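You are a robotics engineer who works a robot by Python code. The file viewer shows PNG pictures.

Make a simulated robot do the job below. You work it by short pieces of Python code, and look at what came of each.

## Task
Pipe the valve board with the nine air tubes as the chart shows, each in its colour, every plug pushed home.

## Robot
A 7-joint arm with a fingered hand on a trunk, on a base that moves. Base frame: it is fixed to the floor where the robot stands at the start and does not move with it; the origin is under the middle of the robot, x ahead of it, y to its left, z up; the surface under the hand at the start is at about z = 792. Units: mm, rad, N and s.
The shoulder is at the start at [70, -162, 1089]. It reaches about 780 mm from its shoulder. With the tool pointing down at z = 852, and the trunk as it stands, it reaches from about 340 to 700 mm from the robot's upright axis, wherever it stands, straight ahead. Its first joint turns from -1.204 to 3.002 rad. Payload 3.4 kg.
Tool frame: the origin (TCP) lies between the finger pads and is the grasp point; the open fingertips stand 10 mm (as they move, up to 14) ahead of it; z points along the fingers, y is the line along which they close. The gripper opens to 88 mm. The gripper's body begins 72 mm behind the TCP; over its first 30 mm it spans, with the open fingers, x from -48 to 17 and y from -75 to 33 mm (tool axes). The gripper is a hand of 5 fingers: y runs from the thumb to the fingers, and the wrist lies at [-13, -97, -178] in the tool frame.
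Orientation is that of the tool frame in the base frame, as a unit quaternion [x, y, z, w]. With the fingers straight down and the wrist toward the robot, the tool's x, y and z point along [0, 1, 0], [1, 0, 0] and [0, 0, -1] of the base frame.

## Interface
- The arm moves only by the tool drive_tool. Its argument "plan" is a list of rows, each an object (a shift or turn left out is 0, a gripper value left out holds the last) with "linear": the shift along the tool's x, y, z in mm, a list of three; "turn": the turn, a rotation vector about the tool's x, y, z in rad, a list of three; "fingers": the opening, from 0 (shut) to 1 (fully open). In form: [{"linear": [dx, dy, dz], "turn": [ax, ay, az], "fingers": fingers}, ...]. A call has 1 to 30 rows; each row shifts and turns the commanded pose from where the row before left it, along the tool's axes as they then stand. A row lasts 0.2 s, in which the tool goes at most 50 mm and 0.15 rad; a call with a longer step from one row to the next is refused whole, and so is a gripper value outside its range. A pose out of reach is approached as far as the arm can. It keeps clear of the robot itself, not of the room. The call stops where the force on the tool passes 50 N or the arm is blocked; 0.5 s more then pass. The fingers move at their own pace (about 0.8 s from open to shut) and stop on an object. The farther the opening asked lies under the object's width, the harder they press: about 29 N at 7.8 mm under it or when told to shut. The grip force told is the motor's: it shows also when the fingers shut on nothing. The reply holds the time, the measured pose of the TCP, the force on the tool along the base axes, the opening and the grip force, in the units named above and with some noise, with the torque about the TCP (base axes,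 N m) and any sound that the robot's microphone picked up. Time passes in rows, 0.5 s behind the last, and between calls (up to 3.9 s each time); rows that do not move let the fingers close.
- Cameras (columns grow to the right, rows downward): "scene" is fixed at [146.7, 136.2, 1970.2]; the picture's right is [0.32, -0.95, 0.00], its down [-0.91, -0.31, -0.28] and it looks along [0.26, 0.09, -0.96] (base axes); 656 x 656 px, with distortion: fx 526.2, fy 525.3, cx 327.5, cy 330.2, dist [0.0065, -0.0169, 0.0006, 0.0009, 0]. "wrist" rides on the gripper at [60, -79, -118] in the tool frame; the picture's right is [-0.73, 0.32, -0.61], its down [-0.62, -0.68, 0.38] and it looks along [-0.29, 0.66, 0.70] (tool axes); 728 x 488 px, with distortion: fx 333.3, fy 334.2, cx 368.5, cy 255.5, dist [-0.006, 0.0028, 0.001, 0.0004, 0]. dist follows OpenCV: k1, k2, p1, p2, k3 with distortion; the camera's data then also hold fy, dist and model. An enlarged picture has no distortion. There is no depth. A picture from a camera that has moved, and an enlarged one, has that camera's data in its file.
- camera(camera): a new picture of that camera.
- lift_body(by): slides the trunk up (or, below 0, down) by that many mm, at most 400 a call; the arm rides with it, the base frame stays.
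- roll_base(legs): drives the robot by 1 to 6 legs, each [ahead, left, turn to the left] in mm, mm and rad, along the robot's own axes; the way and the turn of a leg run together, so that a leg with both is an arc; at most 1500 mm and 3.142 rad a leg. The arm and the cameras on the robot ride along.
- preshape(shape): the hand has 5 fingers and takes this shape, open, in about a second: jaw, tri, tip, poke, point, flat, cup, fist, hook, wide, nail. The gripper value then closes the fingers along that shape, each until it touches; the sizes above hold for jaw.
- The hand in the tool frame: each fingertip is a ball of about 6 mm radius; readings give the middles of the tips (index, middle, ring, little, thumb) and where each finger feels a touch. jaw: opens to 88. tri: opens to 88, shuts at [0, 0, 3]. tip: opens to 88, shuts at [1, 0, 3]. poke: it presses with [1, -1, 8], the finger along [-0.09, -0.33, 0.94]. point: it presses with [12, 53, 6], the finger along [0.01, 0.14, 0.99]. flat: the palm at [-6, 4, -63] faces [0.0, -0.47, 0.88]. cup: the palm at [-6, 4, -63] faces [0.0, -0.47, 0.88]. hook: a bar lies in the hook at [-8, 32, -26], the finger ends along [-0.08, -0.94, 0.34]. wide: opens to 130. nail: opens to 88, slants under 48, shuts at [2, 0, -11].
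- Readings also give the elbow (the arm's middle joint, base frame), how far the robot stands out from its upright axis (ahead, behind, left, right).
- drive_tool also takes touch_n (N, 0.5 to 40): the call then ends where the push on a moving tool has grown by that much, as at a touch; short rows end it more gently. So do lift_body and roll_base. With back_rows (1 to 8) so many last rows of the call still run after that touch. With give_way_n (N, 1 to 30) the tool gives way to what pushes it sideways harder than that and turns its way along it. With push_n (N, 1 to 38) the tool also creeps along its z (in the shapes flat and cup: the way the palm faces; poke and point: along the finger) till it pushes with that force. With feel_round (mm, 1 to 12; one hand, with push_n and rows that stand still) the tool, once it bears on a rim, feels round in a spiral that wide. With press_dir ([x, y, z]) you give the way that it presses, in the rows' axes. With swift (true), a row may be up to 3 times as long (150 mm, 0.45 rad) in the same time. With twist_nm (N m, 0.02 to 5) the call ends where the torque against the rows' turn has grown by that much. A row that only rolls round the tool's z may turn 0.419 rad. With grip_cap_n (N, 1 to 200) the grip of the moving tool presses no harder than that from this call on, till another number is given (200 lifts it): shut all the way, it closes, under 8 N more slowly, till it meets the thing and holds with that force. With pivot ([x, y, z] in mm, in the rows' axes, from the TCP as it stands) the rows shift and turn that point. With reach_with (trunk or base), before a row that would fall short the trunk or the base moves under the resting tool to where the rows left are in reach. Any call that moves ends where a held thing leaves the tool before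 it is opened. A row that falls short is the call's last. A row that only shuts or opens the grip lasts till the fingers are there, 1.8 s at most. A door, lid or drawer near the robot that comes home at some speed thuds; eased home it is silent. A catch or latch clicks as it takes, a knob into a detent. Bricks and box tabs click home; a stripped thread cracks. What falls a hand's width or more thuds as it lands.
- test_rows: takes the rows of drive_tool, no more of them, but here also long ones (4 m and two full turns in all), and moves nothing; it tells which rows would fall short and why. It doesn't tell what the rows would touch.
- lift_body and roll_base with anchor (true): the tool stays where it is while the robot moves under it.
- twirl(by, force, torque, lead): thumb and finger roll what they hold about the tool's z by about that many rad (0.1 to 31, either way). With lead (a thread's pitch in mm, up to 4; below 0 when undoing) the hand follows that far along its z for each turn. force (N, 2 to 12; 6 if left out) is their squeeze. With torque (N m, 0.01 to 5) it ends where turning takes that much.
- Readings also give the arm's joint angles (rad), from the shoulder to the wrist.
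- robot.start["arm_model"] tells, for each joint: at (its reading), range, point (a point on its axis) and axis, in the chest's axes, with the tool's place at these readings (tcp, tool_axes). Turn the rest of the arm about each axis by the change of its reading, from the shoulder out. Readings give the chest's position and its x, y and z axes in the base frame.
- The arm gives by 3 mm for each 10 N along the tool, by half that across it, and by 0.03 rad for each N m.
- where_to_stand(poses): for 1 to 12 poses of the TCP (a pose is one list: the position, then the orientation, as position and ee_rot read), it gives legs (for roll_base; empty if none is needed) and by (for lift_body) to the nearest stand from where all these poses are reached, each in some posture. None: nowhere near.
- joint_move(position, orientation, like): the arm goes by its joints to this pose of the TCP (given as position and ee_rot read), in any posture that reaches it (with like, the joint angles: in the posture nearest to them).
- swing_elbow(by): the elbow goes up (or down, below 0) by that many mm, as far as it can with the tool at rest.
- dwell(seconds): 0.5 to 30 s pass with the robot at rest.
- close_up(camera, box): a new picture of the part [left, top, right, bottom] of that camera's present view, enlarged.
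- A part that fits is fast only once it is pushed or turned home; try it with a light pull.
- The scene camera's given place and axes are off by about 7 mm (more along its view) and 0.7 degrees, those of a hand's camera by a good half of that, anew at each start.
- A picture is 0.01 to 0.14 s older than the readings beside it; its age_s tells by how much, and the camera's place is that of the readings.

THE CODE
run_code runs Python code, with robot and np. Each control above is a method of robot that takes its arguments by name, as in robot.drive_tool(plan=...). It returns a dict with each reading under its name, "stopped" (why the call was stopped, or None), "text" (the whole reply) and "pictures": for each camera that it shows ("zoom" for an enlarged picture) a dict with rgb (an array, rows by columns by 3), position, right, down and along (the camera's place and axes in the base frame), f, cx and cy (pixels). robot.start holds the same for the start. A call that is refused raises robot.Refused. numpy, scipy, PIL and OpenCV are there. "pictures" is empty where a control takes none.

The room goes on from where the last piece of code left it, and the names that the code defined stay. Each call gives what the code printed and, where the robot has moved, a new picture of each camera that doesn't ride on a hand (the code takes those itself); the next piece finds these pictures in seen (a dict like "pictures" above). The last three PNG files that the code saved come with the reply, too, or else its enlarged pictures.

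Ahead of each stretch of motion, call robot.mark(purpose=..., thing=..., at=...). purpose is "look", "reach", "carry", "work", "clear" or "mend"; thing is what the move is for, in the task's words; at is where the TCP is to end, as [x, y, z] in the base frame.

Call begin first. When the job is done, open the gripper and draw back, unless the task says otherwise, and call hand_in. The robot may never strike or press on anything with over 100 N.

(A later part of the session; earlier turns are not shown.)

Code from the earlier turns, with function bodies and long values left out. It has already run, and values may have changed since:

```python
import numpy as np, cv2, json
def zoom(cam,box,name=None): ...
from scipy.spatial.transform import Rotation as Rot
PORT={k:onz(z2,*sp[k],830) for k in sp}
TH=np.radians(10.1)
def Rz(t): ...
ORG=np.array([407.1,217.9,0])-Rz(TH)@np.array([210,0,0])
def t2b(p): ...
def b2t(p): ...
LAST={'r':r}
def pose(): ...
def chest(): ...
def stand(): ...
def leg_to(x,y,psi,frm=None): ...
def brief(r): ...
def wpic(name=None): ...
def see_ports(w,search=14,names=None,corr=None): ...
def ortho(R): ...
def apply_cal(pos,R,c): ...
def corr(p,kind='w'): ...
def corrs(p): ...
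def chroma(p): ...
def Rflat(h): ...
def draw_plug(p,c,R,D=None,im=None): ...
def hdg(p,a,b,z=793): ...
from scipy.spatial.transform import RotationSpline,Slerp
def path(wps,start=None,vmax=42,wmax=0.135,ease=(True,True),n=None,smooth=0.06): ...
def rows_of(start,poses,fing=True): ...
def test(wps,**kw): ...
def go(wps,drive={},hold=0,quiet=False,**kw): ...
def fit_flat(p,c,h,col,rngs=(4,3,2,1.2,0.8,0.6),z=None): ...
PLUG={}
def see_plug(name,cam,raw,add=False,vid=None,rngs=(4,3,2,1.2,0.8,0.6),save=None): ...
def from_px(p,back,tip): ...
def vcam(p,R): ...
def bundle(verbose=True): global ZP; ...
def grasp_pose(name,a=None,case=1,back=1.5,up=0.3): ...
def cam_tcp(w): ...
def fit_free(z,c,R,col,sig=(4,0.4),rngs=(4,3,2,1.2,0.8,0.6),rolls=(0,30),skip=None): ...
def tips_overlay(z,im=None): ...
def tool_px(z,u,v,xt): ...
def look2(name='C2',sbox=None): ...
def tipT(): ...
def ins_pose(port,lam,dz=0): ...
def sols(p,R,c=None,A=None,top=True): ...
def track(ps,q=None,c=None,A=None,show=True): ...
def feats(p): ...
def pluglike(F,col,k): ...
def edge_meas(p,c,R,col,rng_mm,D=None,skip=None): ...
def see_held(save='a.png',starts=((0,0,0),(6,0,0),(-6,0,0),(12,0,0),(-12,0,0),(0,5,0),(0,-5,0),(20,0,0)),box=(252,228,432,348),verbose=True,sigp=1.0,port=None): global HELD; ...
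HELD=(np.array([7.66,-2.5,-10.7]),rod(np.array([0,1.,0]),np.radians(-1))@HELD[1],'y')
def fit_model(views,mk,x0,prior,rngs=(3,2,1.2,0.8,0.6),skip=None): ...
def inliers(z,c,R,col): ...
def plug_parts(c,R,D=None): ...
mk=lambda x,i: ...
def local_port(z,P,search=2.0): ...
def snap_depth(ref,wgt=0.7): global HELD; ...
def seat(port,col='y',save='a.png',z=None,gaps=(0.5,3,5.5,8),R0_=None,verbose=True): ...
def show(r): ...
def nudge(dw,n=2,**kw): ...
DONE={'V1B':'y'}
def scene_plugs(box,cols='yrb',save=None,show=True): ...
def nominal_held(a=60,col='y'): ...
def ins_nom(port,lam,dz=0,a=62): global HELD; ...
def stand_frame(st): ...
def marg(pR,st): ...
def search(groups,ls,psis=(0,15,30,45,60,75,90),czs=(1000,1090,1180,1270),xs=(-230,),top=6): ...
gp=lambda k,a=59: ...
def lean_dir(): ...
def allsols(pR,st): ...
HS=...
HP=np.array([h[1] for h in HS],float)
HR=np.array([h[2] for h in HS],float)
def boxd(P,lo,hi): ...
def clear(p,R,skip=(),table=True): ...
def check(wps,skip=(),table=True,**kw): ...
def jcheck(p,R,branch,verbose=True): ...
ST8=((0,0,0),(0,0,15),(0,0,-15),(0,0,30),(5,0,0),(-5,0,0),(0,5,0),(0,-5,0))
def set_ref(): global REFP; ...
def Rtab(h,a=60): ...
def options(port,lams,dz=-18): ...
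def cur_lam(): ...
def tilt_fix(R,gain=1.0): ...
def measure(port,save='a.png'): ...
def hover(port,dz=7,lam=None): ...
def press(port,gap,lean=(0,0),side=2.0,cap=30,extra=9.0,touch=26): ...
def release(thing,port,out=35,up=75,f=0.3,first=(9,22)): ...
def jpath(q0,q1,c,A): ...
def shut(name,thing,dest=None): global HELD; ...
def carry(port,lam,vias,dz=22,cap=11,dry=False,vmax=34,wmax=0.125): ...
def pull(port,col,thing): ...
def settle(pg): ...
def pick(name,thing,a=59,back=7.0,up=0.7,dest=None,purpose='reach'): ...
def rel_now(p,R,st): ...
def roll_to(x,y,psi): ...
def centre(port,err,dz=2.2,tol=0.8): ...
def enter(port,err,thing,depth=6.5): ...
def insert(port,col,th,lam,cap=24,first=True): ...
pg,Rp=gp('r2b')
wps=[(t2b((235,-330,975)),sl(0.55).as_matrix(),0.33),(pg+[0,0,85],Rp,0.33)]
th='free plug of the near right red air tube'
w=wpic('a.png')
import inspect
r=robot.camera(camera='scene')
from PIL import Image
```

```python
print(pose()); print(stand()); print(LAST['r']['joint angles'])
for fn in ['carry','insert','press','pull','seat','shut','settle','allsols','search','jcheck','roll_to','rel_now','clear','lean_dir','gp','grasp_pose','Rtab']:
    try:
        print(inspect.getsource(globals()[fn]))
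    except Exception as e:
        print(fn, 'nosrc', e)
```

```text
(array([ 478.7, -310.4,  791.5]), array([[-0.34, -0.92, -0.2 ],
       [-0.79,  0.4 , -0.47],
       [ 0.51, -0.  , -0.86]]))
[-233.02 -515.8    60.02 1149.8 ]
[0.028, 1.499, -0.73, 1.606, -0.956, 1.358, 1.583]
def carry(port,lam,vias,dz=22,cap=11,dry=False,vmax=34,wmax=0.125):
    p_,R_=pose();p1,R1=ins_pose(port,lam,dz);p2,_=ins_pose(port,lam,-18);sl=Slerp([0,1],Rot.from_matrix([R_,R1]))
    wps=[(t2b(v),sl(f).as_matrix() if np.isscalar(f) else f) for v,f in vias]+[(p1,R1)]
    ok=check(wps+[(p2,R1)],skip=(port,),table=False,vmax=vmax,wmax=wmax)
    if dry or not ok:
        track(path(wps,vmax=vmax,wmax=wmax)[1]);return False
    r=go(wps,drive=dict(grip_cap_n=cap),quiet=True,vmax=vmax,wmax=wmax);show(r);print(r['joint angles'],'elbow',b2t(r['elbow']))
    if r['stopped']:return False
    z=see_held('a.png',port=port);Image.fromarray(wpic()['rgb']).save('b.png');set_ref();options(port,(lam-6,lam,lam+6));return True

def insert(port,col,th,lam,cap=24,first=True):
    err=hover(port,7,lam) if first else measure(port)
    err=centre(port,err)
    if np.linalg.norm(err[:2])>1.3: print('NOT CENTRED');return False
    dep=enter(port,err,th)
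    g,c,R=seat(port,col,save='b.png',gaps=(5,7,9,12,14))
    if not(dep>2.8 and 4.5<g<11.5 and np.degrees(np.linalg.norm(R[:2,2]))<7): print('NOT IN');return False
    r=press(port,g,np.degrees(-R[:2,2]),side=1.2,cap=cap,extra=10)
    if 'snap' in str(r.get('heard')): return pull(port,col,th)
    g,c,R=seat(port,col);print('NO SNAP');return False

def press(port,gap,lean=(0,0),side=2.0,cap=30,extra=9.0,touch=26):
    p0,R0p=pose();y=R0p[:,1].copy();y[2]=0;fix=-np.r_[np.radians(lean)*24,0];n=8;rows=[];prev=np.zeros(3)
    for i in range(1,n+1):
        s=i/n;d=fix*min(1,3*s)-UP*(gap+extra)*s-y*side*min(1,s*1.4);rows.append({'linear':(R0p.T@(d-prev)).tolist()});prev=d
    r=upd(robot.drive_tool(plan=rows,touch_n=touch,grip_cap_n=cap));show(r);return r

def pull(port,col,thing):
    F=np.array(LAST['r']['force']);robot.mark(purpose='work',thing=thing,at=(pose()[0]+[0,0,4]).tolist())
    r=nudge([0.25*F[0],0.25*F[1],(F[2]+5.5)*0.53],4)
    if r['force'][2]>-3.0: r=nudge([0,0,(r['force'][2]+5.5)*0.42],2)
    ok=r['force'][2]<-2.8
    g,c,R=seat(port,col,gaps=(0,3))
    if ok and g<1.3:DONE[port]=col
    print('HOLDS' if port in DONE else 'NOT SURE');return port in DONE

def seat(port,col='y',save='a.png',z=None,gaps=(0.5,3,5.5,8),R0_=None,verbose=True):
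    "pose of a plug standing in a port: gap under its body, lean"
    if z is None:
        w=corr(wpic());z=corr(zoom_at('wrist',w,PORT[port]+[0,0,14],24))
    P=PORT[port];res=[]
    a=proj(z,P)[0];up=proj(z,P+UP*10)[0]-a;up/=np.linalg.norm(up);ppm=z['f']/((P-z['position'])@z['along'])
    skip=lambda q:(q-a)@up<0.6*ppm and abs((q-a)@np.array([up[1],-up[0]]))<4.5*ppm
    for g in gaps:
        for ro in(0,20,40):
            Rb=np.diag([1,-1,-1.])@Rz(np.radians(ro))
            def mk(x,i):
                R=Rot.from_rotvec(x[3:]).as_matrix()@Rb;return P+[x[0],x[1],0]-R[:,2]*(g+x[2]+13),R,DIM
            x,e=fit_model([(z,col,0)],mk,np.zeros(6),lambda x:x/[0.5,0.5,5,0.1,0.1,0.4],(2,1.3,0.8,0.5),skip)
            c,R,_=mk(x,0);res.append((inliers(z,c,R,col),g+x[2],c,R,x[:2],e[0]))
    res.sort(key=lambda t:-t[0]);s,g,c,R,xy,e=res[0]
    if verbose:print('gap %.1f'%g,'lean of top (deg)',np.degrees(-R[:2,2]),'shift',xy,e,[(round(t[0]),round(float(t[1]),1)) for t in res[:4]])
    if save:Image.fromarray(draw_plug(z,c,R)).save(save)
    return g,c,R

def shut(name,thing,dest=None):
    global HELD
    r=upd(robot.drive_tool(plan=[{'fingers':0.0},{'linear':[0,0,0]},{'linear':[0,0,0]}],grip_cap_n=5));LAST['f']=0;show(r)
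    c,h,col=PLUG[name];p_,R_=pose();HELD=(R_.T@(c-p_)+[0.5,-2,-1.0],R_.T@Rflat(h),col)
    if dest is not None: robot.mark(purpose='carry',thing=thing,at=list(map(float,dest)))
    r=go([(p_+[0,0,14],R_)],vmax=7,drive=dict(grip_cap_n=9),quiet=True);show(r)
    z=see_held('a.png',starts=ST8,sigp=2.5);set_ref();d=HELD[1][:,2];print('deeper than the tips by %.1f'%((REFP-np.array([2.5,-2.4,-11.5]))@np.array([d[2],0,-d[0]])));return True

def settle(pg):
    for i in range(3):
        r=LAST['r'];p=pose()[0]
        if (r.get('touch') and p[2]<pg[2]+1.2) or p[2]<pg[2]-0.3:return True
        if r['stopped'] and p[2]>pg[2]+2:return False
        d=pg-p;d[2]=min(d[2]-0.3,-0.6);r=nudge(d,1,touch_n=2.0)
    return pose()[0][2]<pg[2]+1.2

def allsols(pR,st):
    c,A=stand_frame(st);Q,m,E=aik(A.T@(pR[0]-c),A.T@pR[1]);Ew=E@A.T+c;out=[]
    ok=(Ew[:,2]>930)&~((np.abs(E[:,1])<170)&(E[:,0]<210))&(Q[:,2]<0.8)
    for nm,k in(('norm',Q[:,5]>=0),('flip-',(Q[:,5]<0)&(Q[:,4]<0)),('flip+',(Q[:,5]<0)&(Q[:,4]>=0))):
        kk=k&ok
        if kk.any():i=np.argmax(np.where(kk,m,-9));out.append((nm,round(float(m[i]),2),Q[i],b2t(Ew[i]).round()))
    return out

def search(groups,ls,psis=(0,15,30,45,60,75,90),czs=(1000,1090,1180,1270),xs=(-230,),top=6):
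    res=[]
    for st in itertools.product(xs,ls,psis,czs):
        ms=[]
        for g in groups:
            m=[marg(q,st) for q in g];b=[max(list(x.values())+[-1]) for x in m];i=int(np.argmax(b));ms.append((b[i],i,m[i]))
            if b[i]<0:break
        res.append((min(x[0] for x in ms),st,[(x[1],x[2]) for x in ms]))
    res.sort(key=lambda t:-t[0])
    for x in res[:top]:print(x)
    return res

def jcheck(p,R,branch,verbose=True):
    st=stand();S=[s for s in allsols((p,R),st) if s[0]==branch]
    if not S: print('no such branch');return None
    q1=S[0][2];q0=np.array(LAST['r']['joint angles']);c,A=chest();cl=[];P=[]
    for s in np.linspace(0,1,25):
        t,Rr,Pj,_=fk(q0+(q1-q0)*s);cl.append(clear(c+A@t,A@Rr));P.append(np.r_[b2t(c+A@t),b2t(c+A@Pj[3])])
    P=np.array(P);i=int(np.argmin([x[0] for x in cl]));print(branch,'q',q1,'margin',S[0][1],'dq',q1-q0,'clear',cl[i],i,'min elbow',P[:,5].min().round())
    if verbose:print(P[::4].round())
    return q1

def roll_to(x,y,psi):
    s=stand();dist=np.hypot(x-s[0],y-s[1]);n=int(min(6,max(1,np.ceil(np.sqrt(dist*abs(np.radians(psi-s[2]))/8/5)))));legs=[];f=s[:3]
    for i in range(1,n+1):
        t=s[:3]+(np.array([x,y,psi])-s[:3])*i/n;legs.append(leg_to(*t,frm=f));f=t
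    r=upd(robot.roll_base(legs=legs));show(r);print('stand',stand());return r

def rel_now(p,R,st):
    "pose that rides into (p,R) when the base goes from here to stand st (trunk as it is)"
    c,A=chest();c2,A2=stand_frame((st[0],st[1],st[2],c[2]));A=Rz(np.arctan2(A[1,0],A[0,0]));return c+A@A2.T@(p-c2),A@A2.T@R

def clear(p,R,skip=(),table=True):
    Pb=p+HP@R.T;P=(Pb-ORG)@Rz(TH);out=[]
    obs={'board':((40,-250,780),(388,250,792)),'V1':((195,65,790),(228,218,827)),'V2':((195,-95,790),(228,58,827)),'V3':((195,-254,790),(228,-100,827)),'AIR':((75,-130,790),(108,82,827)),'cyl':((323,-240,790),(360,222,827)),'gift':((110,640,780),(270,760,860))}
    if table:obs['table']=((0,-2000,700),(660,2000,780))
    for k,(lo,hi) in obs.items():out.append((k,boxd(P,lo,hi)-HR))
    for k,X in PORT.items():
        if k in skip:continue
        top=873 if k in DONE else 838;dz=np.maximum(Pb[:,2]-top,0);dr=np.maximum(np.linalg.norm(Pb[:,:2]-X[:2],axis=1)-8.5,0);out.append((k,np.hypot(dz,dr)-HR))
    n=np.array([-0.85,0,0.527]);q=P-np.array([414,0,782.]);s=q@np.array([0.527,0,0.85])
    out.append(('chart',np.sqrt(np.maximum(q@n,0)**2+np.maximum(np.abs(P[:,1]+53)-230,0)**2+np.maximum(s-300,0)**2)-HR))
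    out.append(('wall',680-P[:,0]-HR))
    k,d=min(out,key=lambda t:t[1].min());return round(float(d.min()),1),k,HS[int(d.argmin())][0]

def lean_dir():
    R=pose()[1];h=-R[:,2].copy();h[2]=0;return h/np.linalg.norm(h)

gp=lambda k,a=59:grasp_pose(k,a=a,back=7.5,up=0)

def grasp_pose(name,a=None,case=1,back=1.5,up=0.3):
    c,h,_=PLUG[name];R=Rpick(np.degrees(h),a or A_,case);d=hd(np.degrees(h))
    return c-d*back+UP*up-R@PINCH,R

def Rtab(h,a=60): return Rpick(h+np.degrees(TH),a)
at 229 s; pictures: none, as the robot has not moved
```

```python
z=see_held(starts=ST8); set_ref()
options('V2A',[150,170,190,206,214,222,230])
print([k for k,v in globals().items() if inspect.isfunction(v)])
```

```text
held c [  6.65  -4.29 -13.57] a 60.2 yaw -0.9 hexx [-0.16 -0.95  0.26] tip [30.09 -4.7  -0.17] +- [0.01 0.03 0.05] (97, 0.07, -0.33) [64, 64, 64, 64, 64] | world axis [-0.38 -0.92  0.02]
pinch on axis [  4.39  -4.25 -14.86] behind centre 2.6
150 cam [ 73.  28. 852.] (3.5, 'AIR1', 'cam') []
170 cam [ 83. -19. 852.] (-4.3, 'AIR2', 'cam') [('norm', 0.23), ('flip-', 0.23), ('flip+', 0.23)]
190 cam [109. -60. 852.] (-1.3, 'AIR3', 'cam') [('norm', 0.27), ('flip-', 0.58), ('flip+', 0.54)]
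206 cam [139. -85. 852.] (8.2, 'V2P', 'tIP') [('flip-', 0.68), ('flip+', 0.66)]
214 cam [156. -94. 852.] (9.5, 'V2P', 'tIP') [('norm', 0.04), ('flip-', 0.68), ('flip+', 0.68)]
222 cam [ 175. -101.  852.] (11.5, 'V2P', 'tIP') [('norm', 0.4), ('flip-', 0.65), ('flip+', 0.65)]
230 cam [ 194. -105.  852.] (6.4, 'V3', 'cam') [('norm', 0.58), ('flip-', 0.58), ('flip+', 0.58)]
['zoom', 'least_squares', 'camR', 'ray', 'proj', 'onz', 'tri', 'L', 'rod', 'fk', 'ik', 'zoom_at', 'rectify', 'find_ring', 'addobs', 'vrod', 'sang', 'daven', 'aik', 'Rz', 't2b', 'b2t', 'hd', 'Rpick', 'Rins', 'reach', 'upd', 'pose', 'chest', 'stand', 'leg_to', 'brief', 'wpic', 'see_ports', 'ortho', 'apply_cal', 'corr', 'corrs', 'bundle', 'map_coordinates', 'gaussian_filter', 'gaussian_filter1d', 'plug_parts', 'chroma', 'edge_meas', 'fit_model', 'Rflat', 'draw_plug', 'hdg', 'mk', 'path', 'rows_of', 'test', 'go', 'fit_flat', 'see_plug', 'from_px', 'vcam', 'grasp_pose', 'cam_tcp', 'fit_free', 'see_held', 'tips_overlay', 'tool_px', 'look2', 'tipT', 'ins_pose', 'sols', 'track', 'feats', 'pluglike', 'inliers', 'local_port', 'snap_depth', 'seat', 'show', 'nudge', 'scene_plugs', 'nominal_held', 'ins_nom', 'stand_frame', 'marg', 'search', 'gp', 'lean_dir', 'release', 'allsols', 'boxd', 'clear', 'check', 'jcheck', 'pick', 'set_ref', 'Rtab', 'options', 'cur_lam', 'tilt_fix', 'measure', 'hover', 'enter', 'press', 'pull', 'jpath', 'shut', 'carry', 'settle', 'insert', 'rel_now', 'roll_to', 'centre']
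at 229 s; pictures: a.png
```

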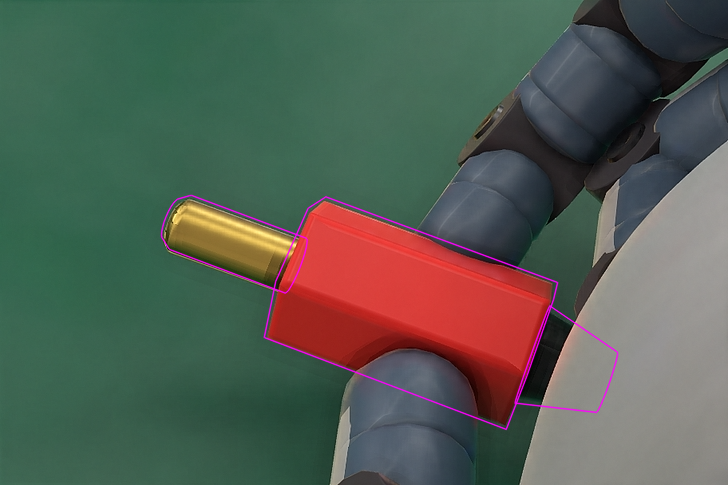

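```python
H0=HELD
z=see_held(starts=((0,0,0),),sigp=6); set_ref()
print(LAST['r']['fingertips'] if 'fingertips' in LAST['r'] else LAST['r'].keys())
print(LAST['r']['text'])
```

```text
held c [  6.63  -4.25 -13.51] a 60.3 yaw -0.9 hexx [-0.17 -0.95  0.26] tip [30.08 -4.68 -0.13] +- [0.01 0.01 0.01] (97, 0.07, -0.32) [64, 64, 64, 64, 64] | world axis [-0.38 -0.92  0.02]
pinch on axis [  4.35  -4.21 -14.81] behind centre 2.6
[[3.1, 8.2, -10.6], [-7.7, -1.8, -48.7], [-21.0, -3.4, -54.3], [-30.6, -4.3, -58.4], [1.3, -13.3, -11.5]]
time: 228.8
position: [478.7, -310.4, 791.5]
ee_rot: [-0.528, 0.807, -0.148, -0.222]
force: [0.0, 1.2, -0.5]
torque: [0.02, 0.01, -0.03]
opening: 8.2
grip_force: 8.3
shape: nail
fingertips: [[3.1, 8.2, -10.6], [-7.7, -1.8, -48.7], [-21.0, -3.4, -54.3], [-30.6, -4.3, -58.4], [1.3, -13.3, -11.5]]
touch: [[3.4, 4.7, -10.9], -, -, -, [1.6, -10.1, -9.1]]
joint angles: [0.028, 1.499, -0.73, 1.606, -0.956, 1.358, 1.583]
elbow: [529.6, -437.1, 1112.8]
joints allow a turn about the tool's z of: [1.92, 0.0]
trunk travel left (down, up): [-637.0, 303.0]
robot x, y, heading: [59.3, -367.0, 1.22]
stands out: [348.0, 261.0, 261.0, 543.0]
chest position: [61.4, -367.6, 1149.8]
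chest axes: [[0.34, 0.9404, 0.0001], [-0.9404, 0.34, 0.0025], [0.0023, -0.0009, 1.0]]
at 229 s; pictures: a.png
```

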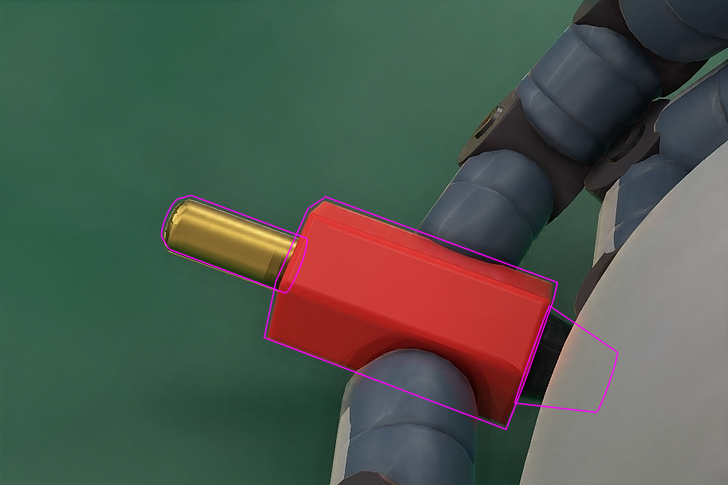

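```python
t=snap_depth(np.array([2.3,-2.5,-11.2]),1.0);print(t,HELD[0]);z=see_held(starts=((0,0,0),));set_ref()
for lam in (214,222,228):
  for vias in ([((190,-515,880),0.05),((200,-380,960),0.45),((230,-150,960),0.85)],
             [((200,-515,885),0.03),((290,-340,965),0.45),((300,-120,950),0.85)],
             [((200,-515,885),0.1),((260,-380,960),0.7),((260,-150,960),1.0)]):
    p_,R_=pose();p1,R1=ins_pose('V2A',lam,22);p2,_=ins_pose('V2A',lam,-18);sl=Slerp([0,1],Rot.from_matrix([R_,R1]))
    wps=[(t2b(v),sl(f).as_matrix()) for v,f in vias]+[(p1,R1),(p2,R1)]
    print(lam,end=' ');check(wps,skip=('V2A',),table=False,vmax=34,wmax=0.125)
```

```text
4.418029300864626 [  4.95  -1.87 -10.19]
held c [  5.77  -2.81 -11.3 ] a 61.9 yaw -2.5 hexx [-0.17 -0.96  0.23] tip [29.56 -3.97  1.41] +- [0.07 0.11 0.22] (97, 0.04, -0.08) [68, 68, 68, 66, 66] | world axis [-0.36 -0.93  0.05]
pinch on axis [  3.13  -2.68 -12.71] behind centre 3.0
214 24 rows | every row is in reach | clear (7.6, 'V2P', 'tIP') row 23 | track {'q': [0.65, 0.15, -0.36, 1.16, -2.86, 0.52, 1.97], 'margin': 0.0, 'end': 0.0, 'step': 0.34, 'cost': 7.0, 'elbow': 919.54}
214 24 rows | every row is in reach | clear (7.6, 'V2P', 'tIP') row 23 | track {'q': [0.65, 0.15, -0.36, 1.16, -2.86, 0.52, 1.97], 'margin': 0.0, 'end': 0.0, 'step': 0.42, 'cost': 5.01, 'elbow': 920.91}
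214 26 rows | every row is in reach | clear (7.6, 'V2P', 'tIP') row 25 | track {'q': [0.8, 0.36, -0.86, 1.16, 0.14, -0.46, -0.53], 'margin': 0.08, 'end': 0.71, 'step': 0.57, 'cost': 6.16, 'elbow': 956.99}
222 24 rows | every row is in reach | clear (9.3, 'V2P', 'tIP') row 23 | track {'q': [0.76, 0.35, -0.71, 1.13, -2.55, 0.4, 2.02], 'margin': 0.08, 'end': 0.32, 'step': 0.34, 'cost': 5.41, 'elbow': 950.0}
222 24 rows | every row is in reach | clear (9.3, 'V2P', 'tIP') row 23 | track {'q': [0.76, 0.35, -0.71, 1.13, -2.55, 0.4, 2.02], 'margin': 0.01, 'end': 0.32, 'step': 0.42, 'cost': 3.96, 'elbow': 950.0}
222 26 rows | every row is in reach | clear (9.3, 'V2P', 'tIP') row 25 | track {'q': [0.79, 0.38, -0.8, 1.13, -2.58, 0.37, 2.13], 'margin': 0.08, 'end': 0.28, 'step': 0.52, 'cost': 5.79, 'elbow': 957.41}
228 24 rows | every row is in reach | clear (3.9, 'V3', 'cam') row 23 | track {'q': [0.77, 0.35, -0.67, 1.09, -2.17, 0.41, 1.6], 'margin': 0.02, 'end': 0.64, 'step': 0.45, 'cost': 5.38, 'elbow': 951.95}
228 24 rows | every row is in reach | clear (3.9, 'V3', 'cam') row 23 | track {'q': [0.77, 0.35, -0.67, 1.09, -2.17, 0.41, 1.6], 'margin': 0.01, 'end': 0.64, 'step': 0.46, 'cost': 4.81, 'elbow': 951.95}
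228 26 rows | every row is in reach | clear (3.9, 'V3', 'cam') row 25 | track {'q': [0.83, 0.42, -0.85, 1.09, -2.16, 0.33, 1.75], 'margin': 0.08, 'end': 0.64, 'step': 0.44, 'cost': 5.38, 'elbow': 966.43}
at 229 s; pictures: scene, a.png
```

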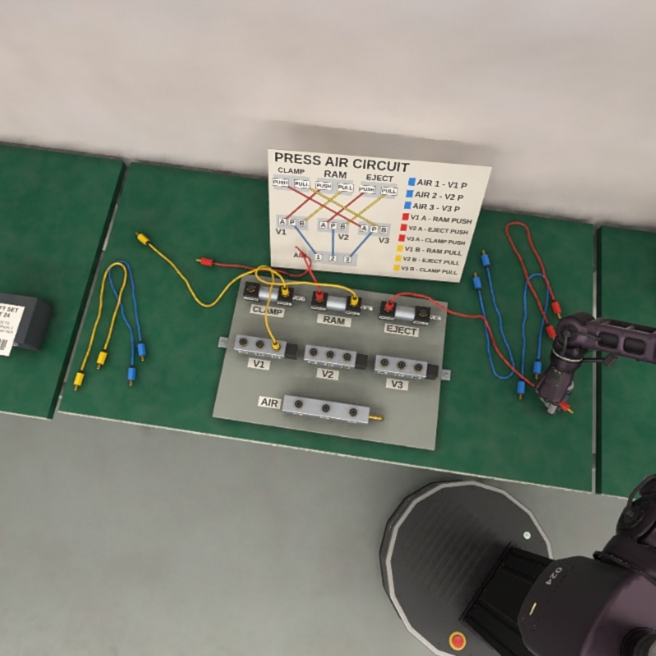

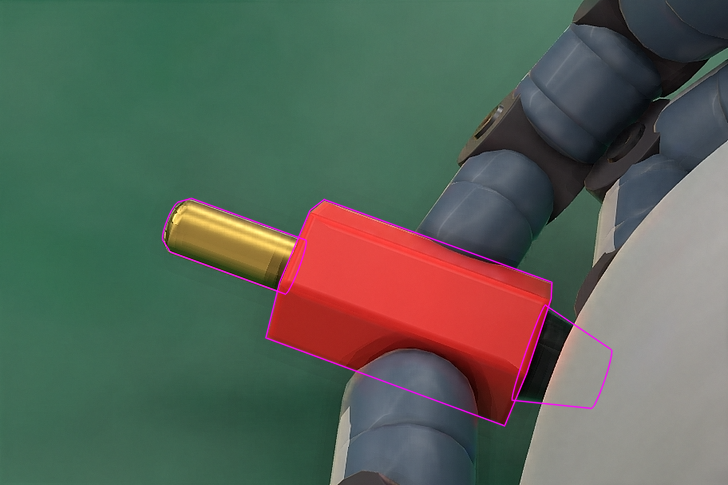

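```python
th='red tube V2 A - EJECT PUSH'
robot.mark(purpose='carry',thing=th,at=ins_pose('V2A',222,22)[0].tolist())
ok=carry('V2A',222,[((190,-515,880),0.05),((215,-380,960),0.47),((245,-150,960),0.87)],cap=11)
```

```text
24 rows | every row is in reach | clear (9.3, 'V2P', 'tIP') row 23 | track {'q': [0.83, 0.41, -0.89, 1.13, -2.62, 0.34, 2.26], 'margin': 0.07, 'end': 0.24, 'step': 0.35, 'cost': 4.48, 'elbow': 965.4}
[406.7, 262.3, 886.4] [-0.8, -0.6, -1.6] 11.1 6.1 None [3.7, 6.5, -10.9] [-0.6, -14.0, -10.5] {'touch': [[4.1, 4.6, -10.5], None, None, None, [-0.7, -9.8, -11.5]]}
[0.763, 0.351, -0.63, 1.255, -2.578, 0.548, 2.021] elbow [ 128.45 -389.94  951.7 ]
held c [  4.41  -3.58 -10.83] a 65.5 yaw -11.6 hexx [-0.3  -0.93  0.19] tip [28.48 -8.99  0.15] +- [0.16 0.27 0.43] (98, 0.04, -0.07) [75, 75, 74, 74, 74] | world axis [ 0.09 -0.15 -0.98] tip-port [ 0.38 -2.53 21.28]
pinch on axis [  2.44  -3.13 -11.73] behind centre 2.2
216 cam [146. -92. 826.] (1.2, 'V2P', 'tIP') [('norm', 0.3), ('flip-', 0.69), ('flip+', 0.02)]
222 cam [160. -98. 826.] (2.3, 'V2P', 'tIP') [('norm', 0.49), ('flip-', 0.67), ('flip+', 0.67)]
228 cam [ 174. -103.  826.] (4.1, 'V2P', 'tIP') [('norm', 0.64), ('flip-', 0.64), ('flip+', 0.64)]
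at 235 s; pictures: scene, a.png, b.png
```

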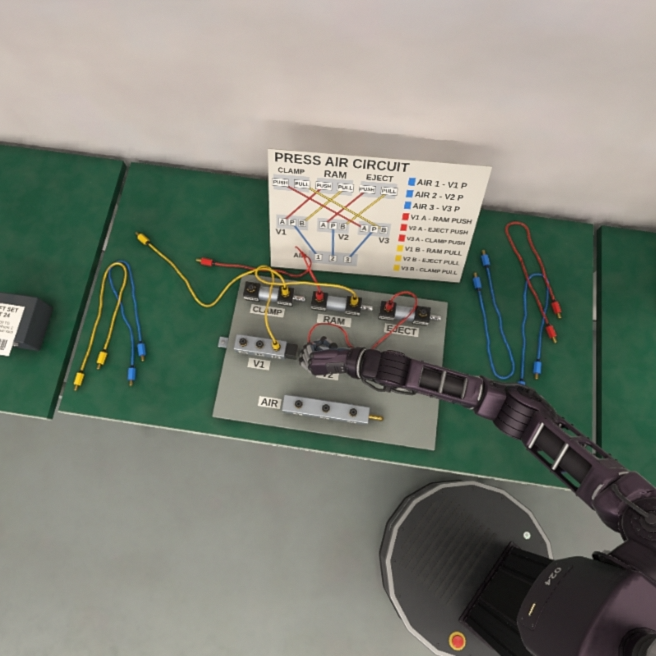

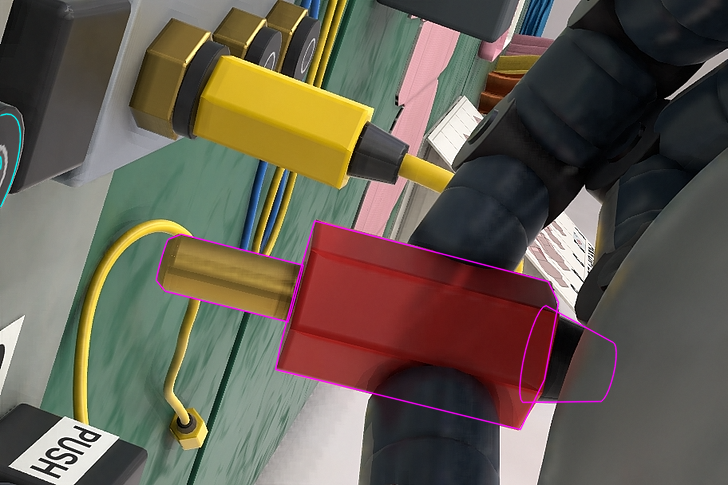

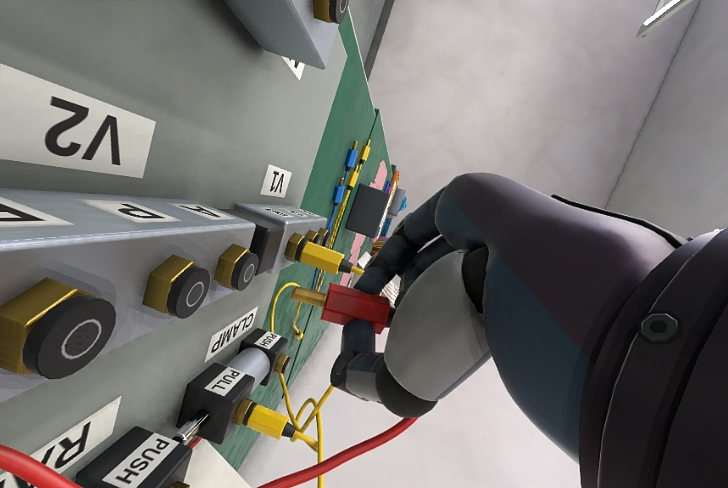

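```python
def clear2(p,R,skip=(),n=4):
    Pb=p+HP@R.T;P=(Pb-ORG)@Rz(TH);out=[]
    obs={'board':((40,-250,780),(388,250,792)),'V1':((195,65,790),(228,218,827)),'V2':((195,-95,790),(228,58,827)),'V3':((195,-254,790),(228,-100,827)),'AIR':((75,-130,790),(108,82,827)),'cyl':((323,-240,790),(360,222,827))}
    for k,(lo,hi) in obs.items():out.append((k,boxd(P,lo,hi)-HR))
    for k,X in PORT.items():
        if k in skip:continue
        top=873 if k in DONE else 838;dz=np.maximum(Pb[:,2]-top,0);dr=np.maximum(np.linalg.norm(Pb[:,:2]-X[:2],axis=1)-8.5,0);out.append((k,np.hypot(dz,dr)-HR))
    out.sort(key=lambda t:t[1].min());return [(round(float(d.min()),1),k,HS[int(d.argmin())][0]) for k,d in out[:n]]
print(HS)
for lam in (218,222,226,230,234):
    print(lam,clear2(*ins_pose('V2A',lam,-16),skip=('V2A',)))
```

```text
[('itip', (2, 18, -11), 6.5), ('ttip', (2, -19, -11), 7), ('iDIP', (3, 27, -12), 7), ('iPIP', (5, 37, -27), 8), ('iMCP', (8, 28, -62), 10), ('tIP', (2, -32, -21), 9), ('tMCP', (4, -38, -47), 11), ('tbase', (4, -25, -80), 16), ('mDIP', (-8, -1, -28), 7.5), ('mPIP', (-9, 20, -28), 8), ('rPIP', (-22, 15, -36), 8), ('lPIP', (-34, 10, -45), 8), ('palm', (-14, 5, -75), 30), ('palm2', (-14, -25, -95), 30), ('flange', (-13, -58, -127), 38), ('wrist', (-13, -97, -178), 50), ('cam', (61, -78, -121), 19), ('brk', (40, -72, -126), 10)]
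218 [(3.3, 'V2P', 'tIP'), (13.7, 'V2', 'tIP'), (16.8, 'V2B', 'tMCP'), (17.5, 'board', 'cam')]
222 [(4.1, 'V2P', 'tIP'), (13.7, 'V2', 'tIP'), (15.9, 'V2B', 'tMCP'), (17.5, 'board', 'cam')]
226 [(5.1, 'V2P', 'tIP'), (9.9, 'V3', 'cam'), (10.6, 'V2', 'cam'), (15.5, 'V2B', 'tMCP')]
230 [(0.4, 'V3', 'cam'), (2.4, 'V2', 'cam'), (6.3, 'V2P', 'tIP'), (15.6, 'V2B', 'tMCP')]
234 [(-9.3, 'V3', 'cam'), (-4.0, 'V2', 'cam'), (7.6, 'V3A', 'cam'), (7.7, 'V2P', 'tIP')]
at 235 s; pictures: none, as the robot has not moved
```

```python
ok=insert('V2A','r',th,224);print(ok)
```

```text
held c [  4.37  -3.67 -10.97] a 63.4 yaw -10.9 hexx [-0.31 -0.93  0.21] tip [28.08 -8.79  0.88] +- [0.17 0.32 0.5 ] (103, 0.03, -0.1) [83, 82, 82, 82, 82] | world axis [ 0.01  0.03 -1.  ] tip-port [0.79 0.69 6.54]
depth snap 0.2 ring [-0.57 -0.05  0.52] 6.2 tip error [1.39 0.88 6.04]
held c [  4.22  -3.46 -10.64] a 65.2 yaw -12.1 hexx [-0.32 -0.92  0.21] tip [28.2  -9.12  0.41] +- [0.16 0.29 0.45] (102, 0.03, -0.1) [83, 83, 83, 83, 81] | world axis [ 0.   -0.01 -1.  ] tip-port [0.38 0.17 1.17]
depth snap -0.3 ring [-0.09  0.01 -0.08] 5.1 tip error [0.43 0.   1.23]
[407.8, 263.2, 862.4] [0.4, 0.4, 2.0] 11.2 6.5 None [3.7, 6.5, -10.9] [-0.5, -14.1, -12.0] {'touch': [[3.2, 4.4, -11.3], None, None, None, [0.0, -9.4, -10.5]]}
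depth about 3.4 drift [-0.9  0.3]
gap 9.4 lean of top (deg) [-0.97 -0.56] shift [-0.49 -0.08] (81, 0.03, -0.12) [(73, 9.4), (72, 9.4), (67, 9.4), (67, 9.4)]
[408.6, 263.4, 848.2] [-0.6, 1.8, 12.4] 23.9 4.7 None [3.7, 6.5, -10.9] [-2.8, -11.9, -12.2] {'touch': [[3.0, 4.7, -10.7], None, None, None, [-2.2, -9.0, -12.0]], 'heard': 'snap'}
[409.8, 263.4, 850.5] [0.6, -0.3, 2.2] 23.7 4.8 None [3.7, 6.5, -10.9] [-0.9, -10.5, -11.9] {'touch': [[3.4, 3.9, -9.7], None, None, None, [-0.8, -9.3, -11.4]]}
[409.5, 263.1, 851.0] [-0.9, 0.7, -2.7] 23.9 4.7 None [3.1, 7.2, -10.3] [-0.5, -12.3, -11.4] {'touch': [[3.1, 4.1, -10.1], None, None, None, [-0.7, -9.2, -10.5]]}
gap -0.1 lean of top (deg) [ 0.94 -0.53] shift [0.57 0.08] (55, 0.03, -0.09) [(48, -0.1), (43, -0.1), (37, 0.9), (37, 0.9)]
NOT SURE
False
at 242 s; pictures: scene, b.png, a.png
```

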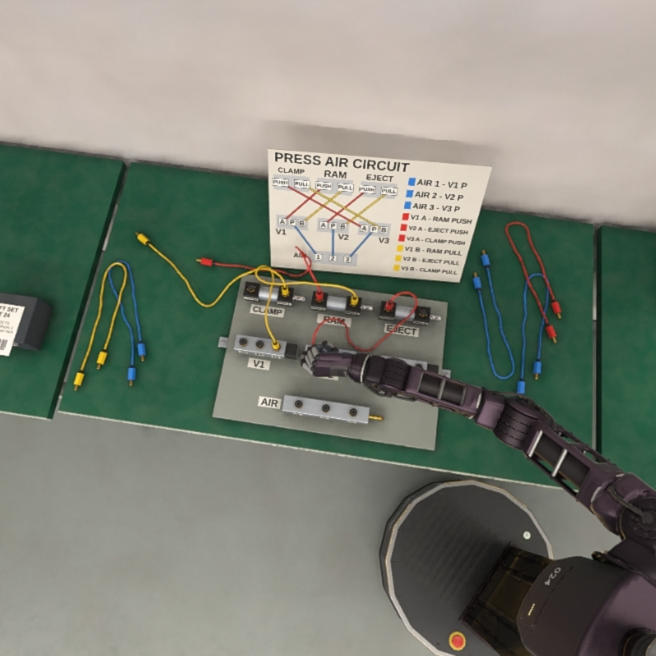

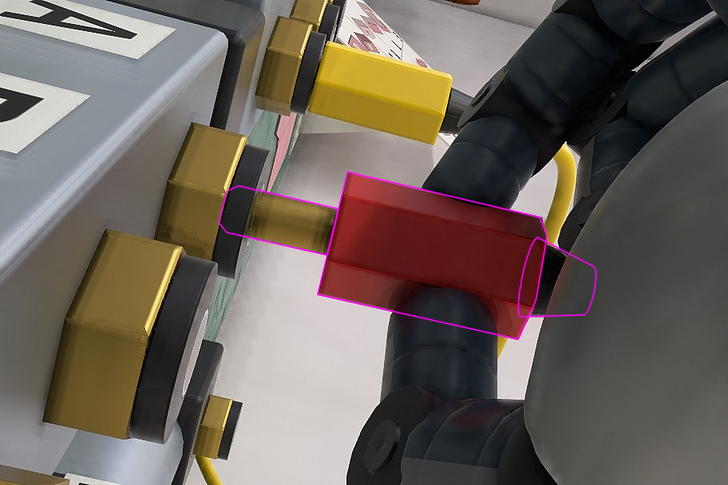

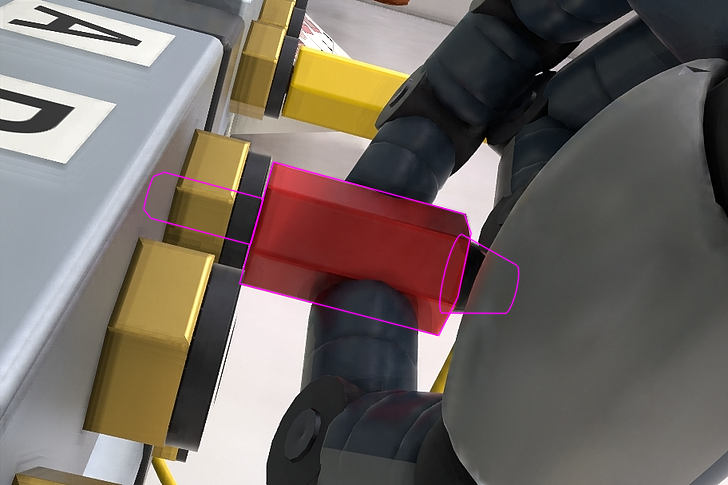

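```python
r=nudge([0,0,1.4],2)
g,c,R=seat('V2A','r',gaps=(0,3))
if r['force'][2]<-3.2 and g<1.3:
    DONE['V2A']='r';print('holds')
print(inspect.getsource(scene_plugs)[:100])
S=scene_plugs([440,200,640,400],save='b.png')
print({k:(b2t(v[0]).round(),round((np.degrees(v[1]-TH))%360),v[2]) for k,v in PLUG.items()})
```

```text
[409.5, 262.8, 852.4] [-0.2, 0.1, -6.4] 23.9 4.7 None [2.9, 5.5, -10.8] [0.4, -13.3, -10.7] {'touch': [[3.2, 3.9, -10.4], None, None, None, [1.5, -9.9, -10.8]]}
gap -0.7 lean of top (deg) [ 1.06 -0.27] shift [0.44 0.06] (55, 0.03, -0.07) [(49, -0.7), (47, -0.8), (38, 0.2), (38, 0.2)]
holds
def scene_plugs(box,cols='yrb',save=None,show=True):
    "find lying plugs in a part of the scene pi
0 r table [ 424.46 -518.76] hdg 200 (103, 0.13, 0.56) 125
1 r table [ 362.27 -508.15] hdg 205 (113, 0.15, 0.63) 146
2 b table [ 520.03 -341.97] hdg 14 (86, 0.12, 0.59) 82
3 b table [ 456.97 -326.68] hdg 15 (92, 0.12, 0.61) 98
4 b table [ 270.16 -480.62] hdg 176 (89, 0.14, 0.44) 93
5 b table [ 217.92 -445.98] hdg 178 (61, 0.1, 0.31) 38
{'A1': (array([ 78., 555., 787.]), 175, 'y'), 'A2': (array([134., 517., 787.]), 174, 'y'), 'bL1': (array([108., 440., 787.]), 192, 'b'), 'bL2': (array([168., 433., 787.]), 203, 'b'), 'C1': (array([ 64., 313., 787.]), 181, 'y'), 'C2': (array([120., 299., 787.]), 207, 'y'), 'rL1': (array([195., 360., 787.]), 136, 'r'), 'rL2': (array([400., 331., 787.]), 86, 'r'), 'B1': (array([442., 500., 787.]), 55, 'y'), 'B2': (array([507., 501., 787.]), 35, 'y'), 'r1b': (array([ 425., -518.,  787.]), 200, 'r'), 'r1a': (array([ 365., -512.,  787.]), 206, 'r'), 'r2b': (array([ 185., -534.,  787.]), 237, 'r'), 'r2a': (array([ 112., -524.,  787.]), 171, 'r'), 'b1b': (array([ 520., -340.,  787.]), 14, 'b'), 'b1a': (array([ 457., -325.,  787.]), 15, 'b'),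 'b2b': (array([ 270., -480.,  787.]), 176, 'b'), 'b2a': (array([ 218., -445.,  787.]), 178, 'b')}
at 242 s; pictures: scene, a.png, b.png
```

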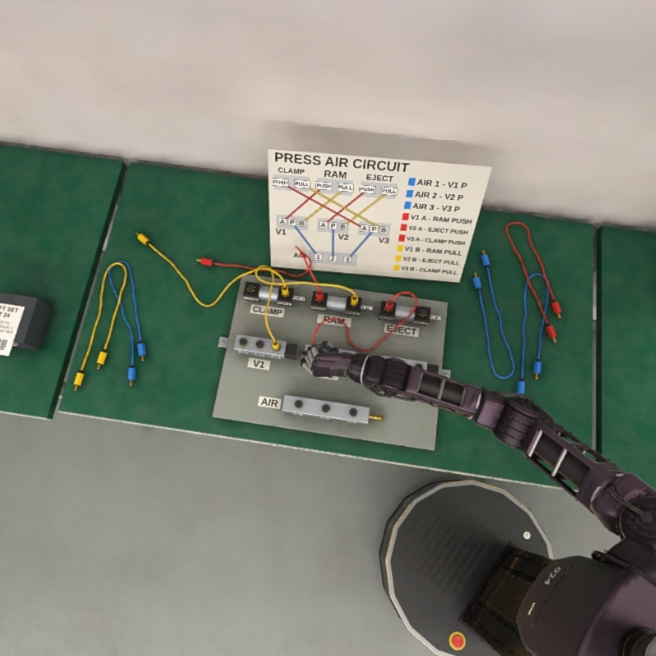

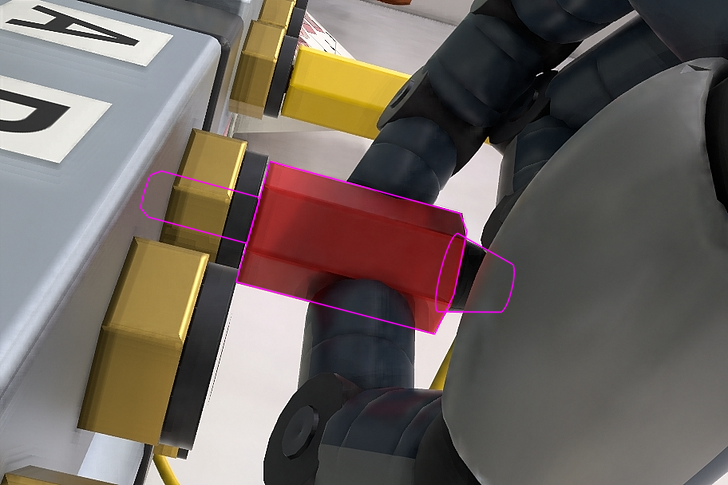

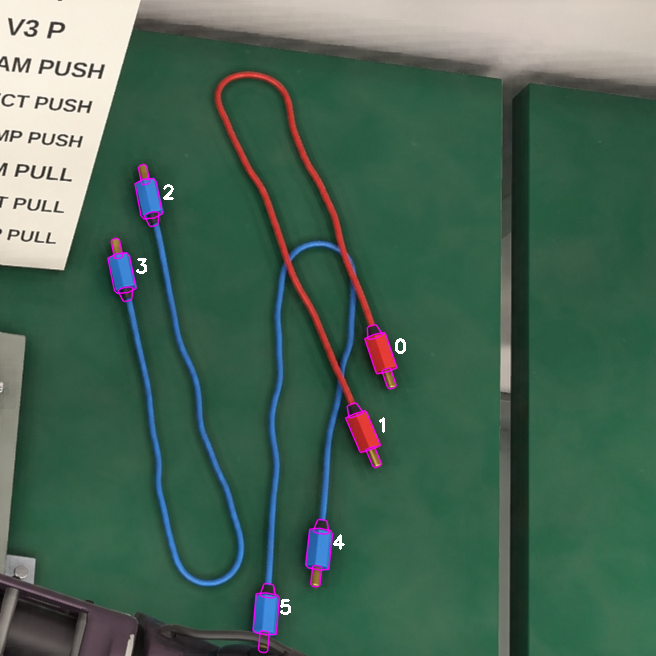

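```python
r=release(th,'V2A')
def held_ay(a,yaw,back=4.5):
    d=np.array([np.sin(np.radians(a))*np.cos(np.radians(yaw)),np.sin(np.radians(yaw)),np.cos(np.radians(a))*np.cos(np.radians(yaw))])
    x=np.cross(d,np.cross([0,-1,0],d));x/=np.linalg.norm(x)
    return (np.array([2.5,-2.6,-11.5])+back*d,np.c_[x,np.cross(d,x),d],'y')
def lam_ranges(port,done,cases=((60,0),(65,-10),(70,-3)),thr=2.0):
    global HELD,DONE
    H,D=HELD,DONE;DONE={k:'x' for k in done};out=[]
    for a,yw in cases:
        HELD=held_ay(a,yw);L=np.arange(60,301,3);ok=[l for l in L if clear(*ins_pose(port,l,-16),skip=(port,))[0]>thr]
        rs=[];
        for l in ok:
            if rs and l-rs[-1][1]<=3: rs[-1][1]=int(l)
            else: rs.append([int(l),int(l)])
        out.append(rs)
    HELD,DONE=H,D;return out
done=list(DONE)
for p_ in ['V2P','AIR2','V3A','CLAMP_PUSH','V3P','AIR3','V3B','V2B','EJECT_PULL','V1P','AIR1','V1A']:
    print(p_,lam_ranges(p_,done));done.append(p_)
Image.fromarray(zoom('scene',[200,220,480,460])['rgb']).save('a.png')
```

```text
clear (12.3, 'V2P', 'tIP')
time: 245.2 | position: [390.6, 235.5, 930.7] | force: [0.0, 0.7, 0.2] | torque: [-0.01, -0.01, 0.02] | opening: 27.7 | grip_force: 0.1 | joint angles: [0.592, 0.305, -0.422, 1.539, -2.73, 0.613, 2.103] | stopped: None
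    joints allow a turn about the tool's z of : [0.698, -3.142]
V2P [[[207, 237], [243, 285], [291, 300]], [[213, 228], [261, 276]], [[207, 222], [255, 276]]]
AIR2 [[[60, 300]], [[60, 276]], [[60, 273]]]
V3A [[[69, 96], [114, 120], [129, 291]], [[81, 96], [165, 228], [258, 282]], [[78, 96], [162, 225], [252, 276]]]
CLAMP_PUSH [[[60, 147], [156, 162], [195, 228], [261, 279]], [[60, 138], [204, 228]], [[60, 132], [201, 222]]]
V3P [[[207, 300]], [[213, 291]], [[207, 285]]]
AIR3 [[[144, 153], [168, 279]], [[147, 276]], [[144, 153], [168, 273]]]
V3B [[[207, 300]], [[213, 300]], [[207, 300]]]
V2B [[[207, 228], [255, 285]], [[213, 225], [270, 282]], [[207, 222]]]
EJECT_PULL [[[81, 108], [162, 282]], [[105, 105], [186, 279]], [[183, 282]]]
V1P [[[60, 162]], [[60, 168]], [[60, 165]]]
AIR1 [[[60, 201]], [[60, 204]], [[60, 204]]]
V1A [[[60, 162]], [[60, 168]], [[60, 165]]]
at 245 s; pictures: scene, a.png
```

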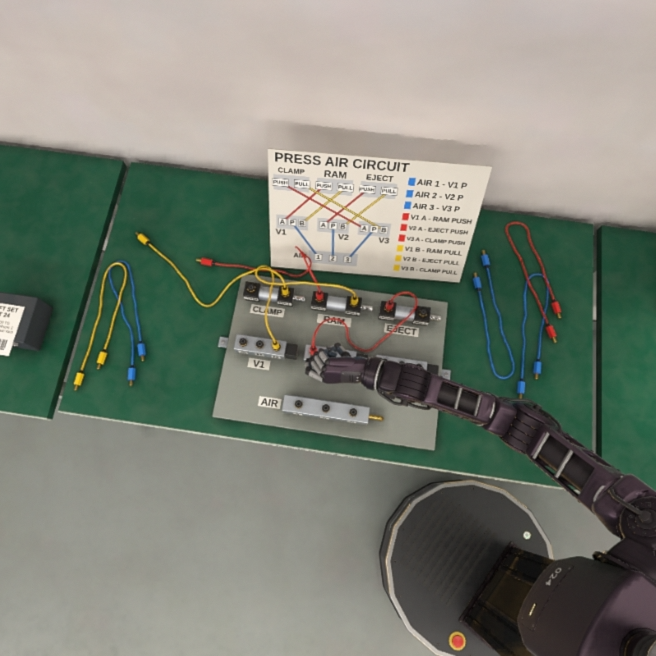

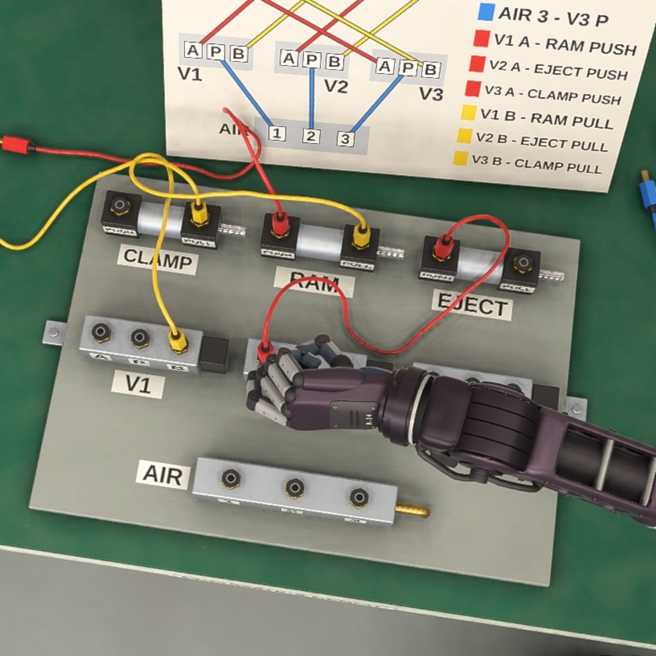

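```python
for k,i in (('r1b',0),('r1a',1),('b1b',2),('b1a',3),('b2b',4),('b2a',5)): PLUG[k]=S[i]
for k in ('b2a','b2b'):
    print(k,[s for s in allsols(gp(k),stand())])
def reach_wps(name,vias,dz=10,a=59,f=0.33):
    p_,R_=pose();pg,Rp=grasp_pose(name,a=a,back=7,up=0.7);sl=Slerp([0,1],Rot.from_matrix([R_,Rp]))
    return [(t2b(v),sl(s).as_matrix() if np.isscalar(s) else s,f) for v,s in vias]+[(pg+[0,0,50],Rp,f),(pg+[0,0,dz],Rp,f)]
print(b2t(pose()[0]))
for vias in ([((200,-150,950),0.25),((215,-380,915),0.75)],[((190,-250,950),0.4)]):
    check(reach_wps('b2a',vias))
```

```text
b2a [('norm', 0.69, array([-0.01,  1.56, -0.88,  1.57, -0.25,  0.73,  1.76]), array([ 216., -673., 1127.])), ('flip-', 0.05, array([-1.1 ,  1.85, -0.13,  1.57, -2.74, -0.75, -1.87]), array([ 240., -610., 1164.])), ('flip+', 0.47, array([-0.68,  1.22,  0.18,  1.57,  2.24, -0.95, -0.93]), array([ 172., -716., 1057.]))]
b2b [('norm', 0.47, array([ 0.19,  1.53, -1.09,  1.29, -0.2 ,  0.95,  1.69]), array([ 216., -670., 1117.])), ('flip+', 0.35, array([-0.59,  1.3 ,  0.05,  1.29,  2.45, -1.07, -1.15]), array([ 187., -702., 1070.]))]
[196.84  20.22 930.7 ]
17 rows | every row is in reach | clear (10.6, 'table', 'ttip') row 16 | track {'q': [-0.58, 1.01, 0.38, 1.6, -1.21, 1.19, 2.39], 'margin': 0.14, 'end': 0.22, 'step': 0.15, 'cost': 2.57, 'elbow': 913.51}
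17 rows | every row is in reach | clear (10.6, 'table', 'ttip') row 16 | track {'q': [-0.58, 1.01, 0.38, 1.6, -1.21, 1.19, 2.39], 'margin': 0.14, 'end': 0.22, 'step': 0.15, 'cost': 2.47, 'elbow': 912.38}
at 245 s; pictures: scene
```

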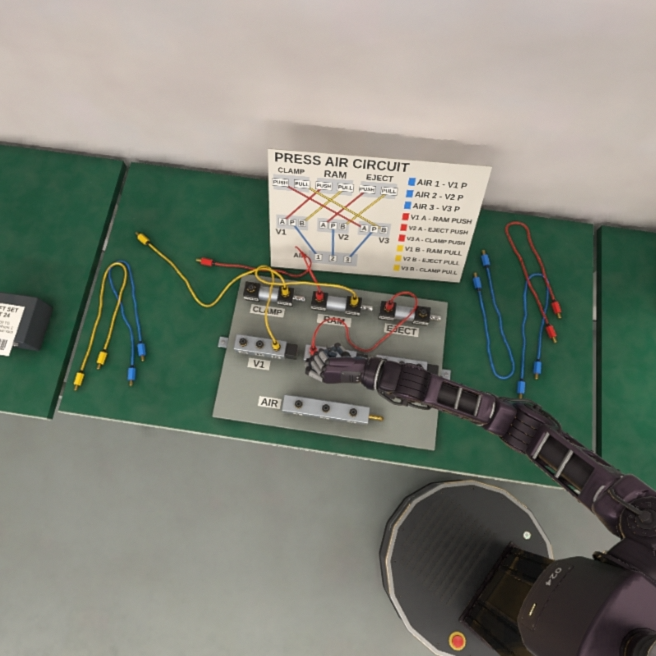

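```python
th='blue tube AIR 2 - V2 P'
robot.mark(purpose='reach',thing=th,at=grasp_pose('b2a',a=59,back=7,up=0.7)[0].tolist())
r=go(reach_wps('b2a',[((190,-250,950),0.4)]),quiet=True,hold=1);show(r);print(r['joint angles'])
if not r['stopped']:
    ok=pick('b2a',th,dest=ins_nom('V2P',218,22)[0])
```

```text
[494.8, -219.2, 789.1] [0.4, 0.7, 0.2] 0.0 29.1 None [1.0, 21.3, -10.9] [1.1, -21.1, -12.3] {}
[-0.592, 1.007, 0.389, 1.632, -1.223, 1.178, 2.412]
b2a wrist [ 494.19 -220.59  787.  ] -171.0 d [ 1.09 -0.82] 0.7 (90, 0.04, 0.08)
[495.8, -221.2, 778.0] [-0.7, -0.4, 1.1] 0.1 29.1 stopped in row 6: the force on the tool changed by as much as was asked; the commanded pose now lies on the row's line, as far along as the tool got [1.0, 21.3, -10.9] [1.1, -21.1, -12.3] {'touch': [None, [-9.9, 1.9, -19.9], None, None, None], 'stopped in row 6': "the force on the tool changed by as much as was asked; the commanded pose now lies on the row's line, as far along as the tool got"}
off [-0.87 -1.3   0.81]
[496.3, -221.4, 778.1] [-0.3, 1.0, 2.3] 4.6 11.0 None [2.8, 10.0, -10.7] [2.5, -13.9, -12.3] {'mean force': [-0.42, -0.2, 0.9], 'touch': [[2.0, 5.5, -9.9], None, None, None, [1.9, -9.8, -8.9]]}
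[495.8, -221.5, 791.6] [-0.4, -0.2, 0.2] 5.0 9.0 None [2.9, 8.6, -9.8] [2.2, -12.3, -12.0] {'touch': [[2.1, 6.0, -7.6], None, None, None, [3.5, -9.2, -7.9]]}
held c [  7.42  -2.8  -10.26] a 63.0 yaw 0.8 hexx [-0.07 -0.98  0.17] tip [31.48 -2.42  1.99] +- [0.19 0.13 0.39] (96, 0.04, -0.48) [74, 73, 73, 73, 73] | world axis [-0.99 -0.15  0.07]
pinch on axis [  3.02  -2.88 -12.5 ] behind centre 4.9
deeper than the tips by 1.1
at 256 s; pictures: scene, a.png
```

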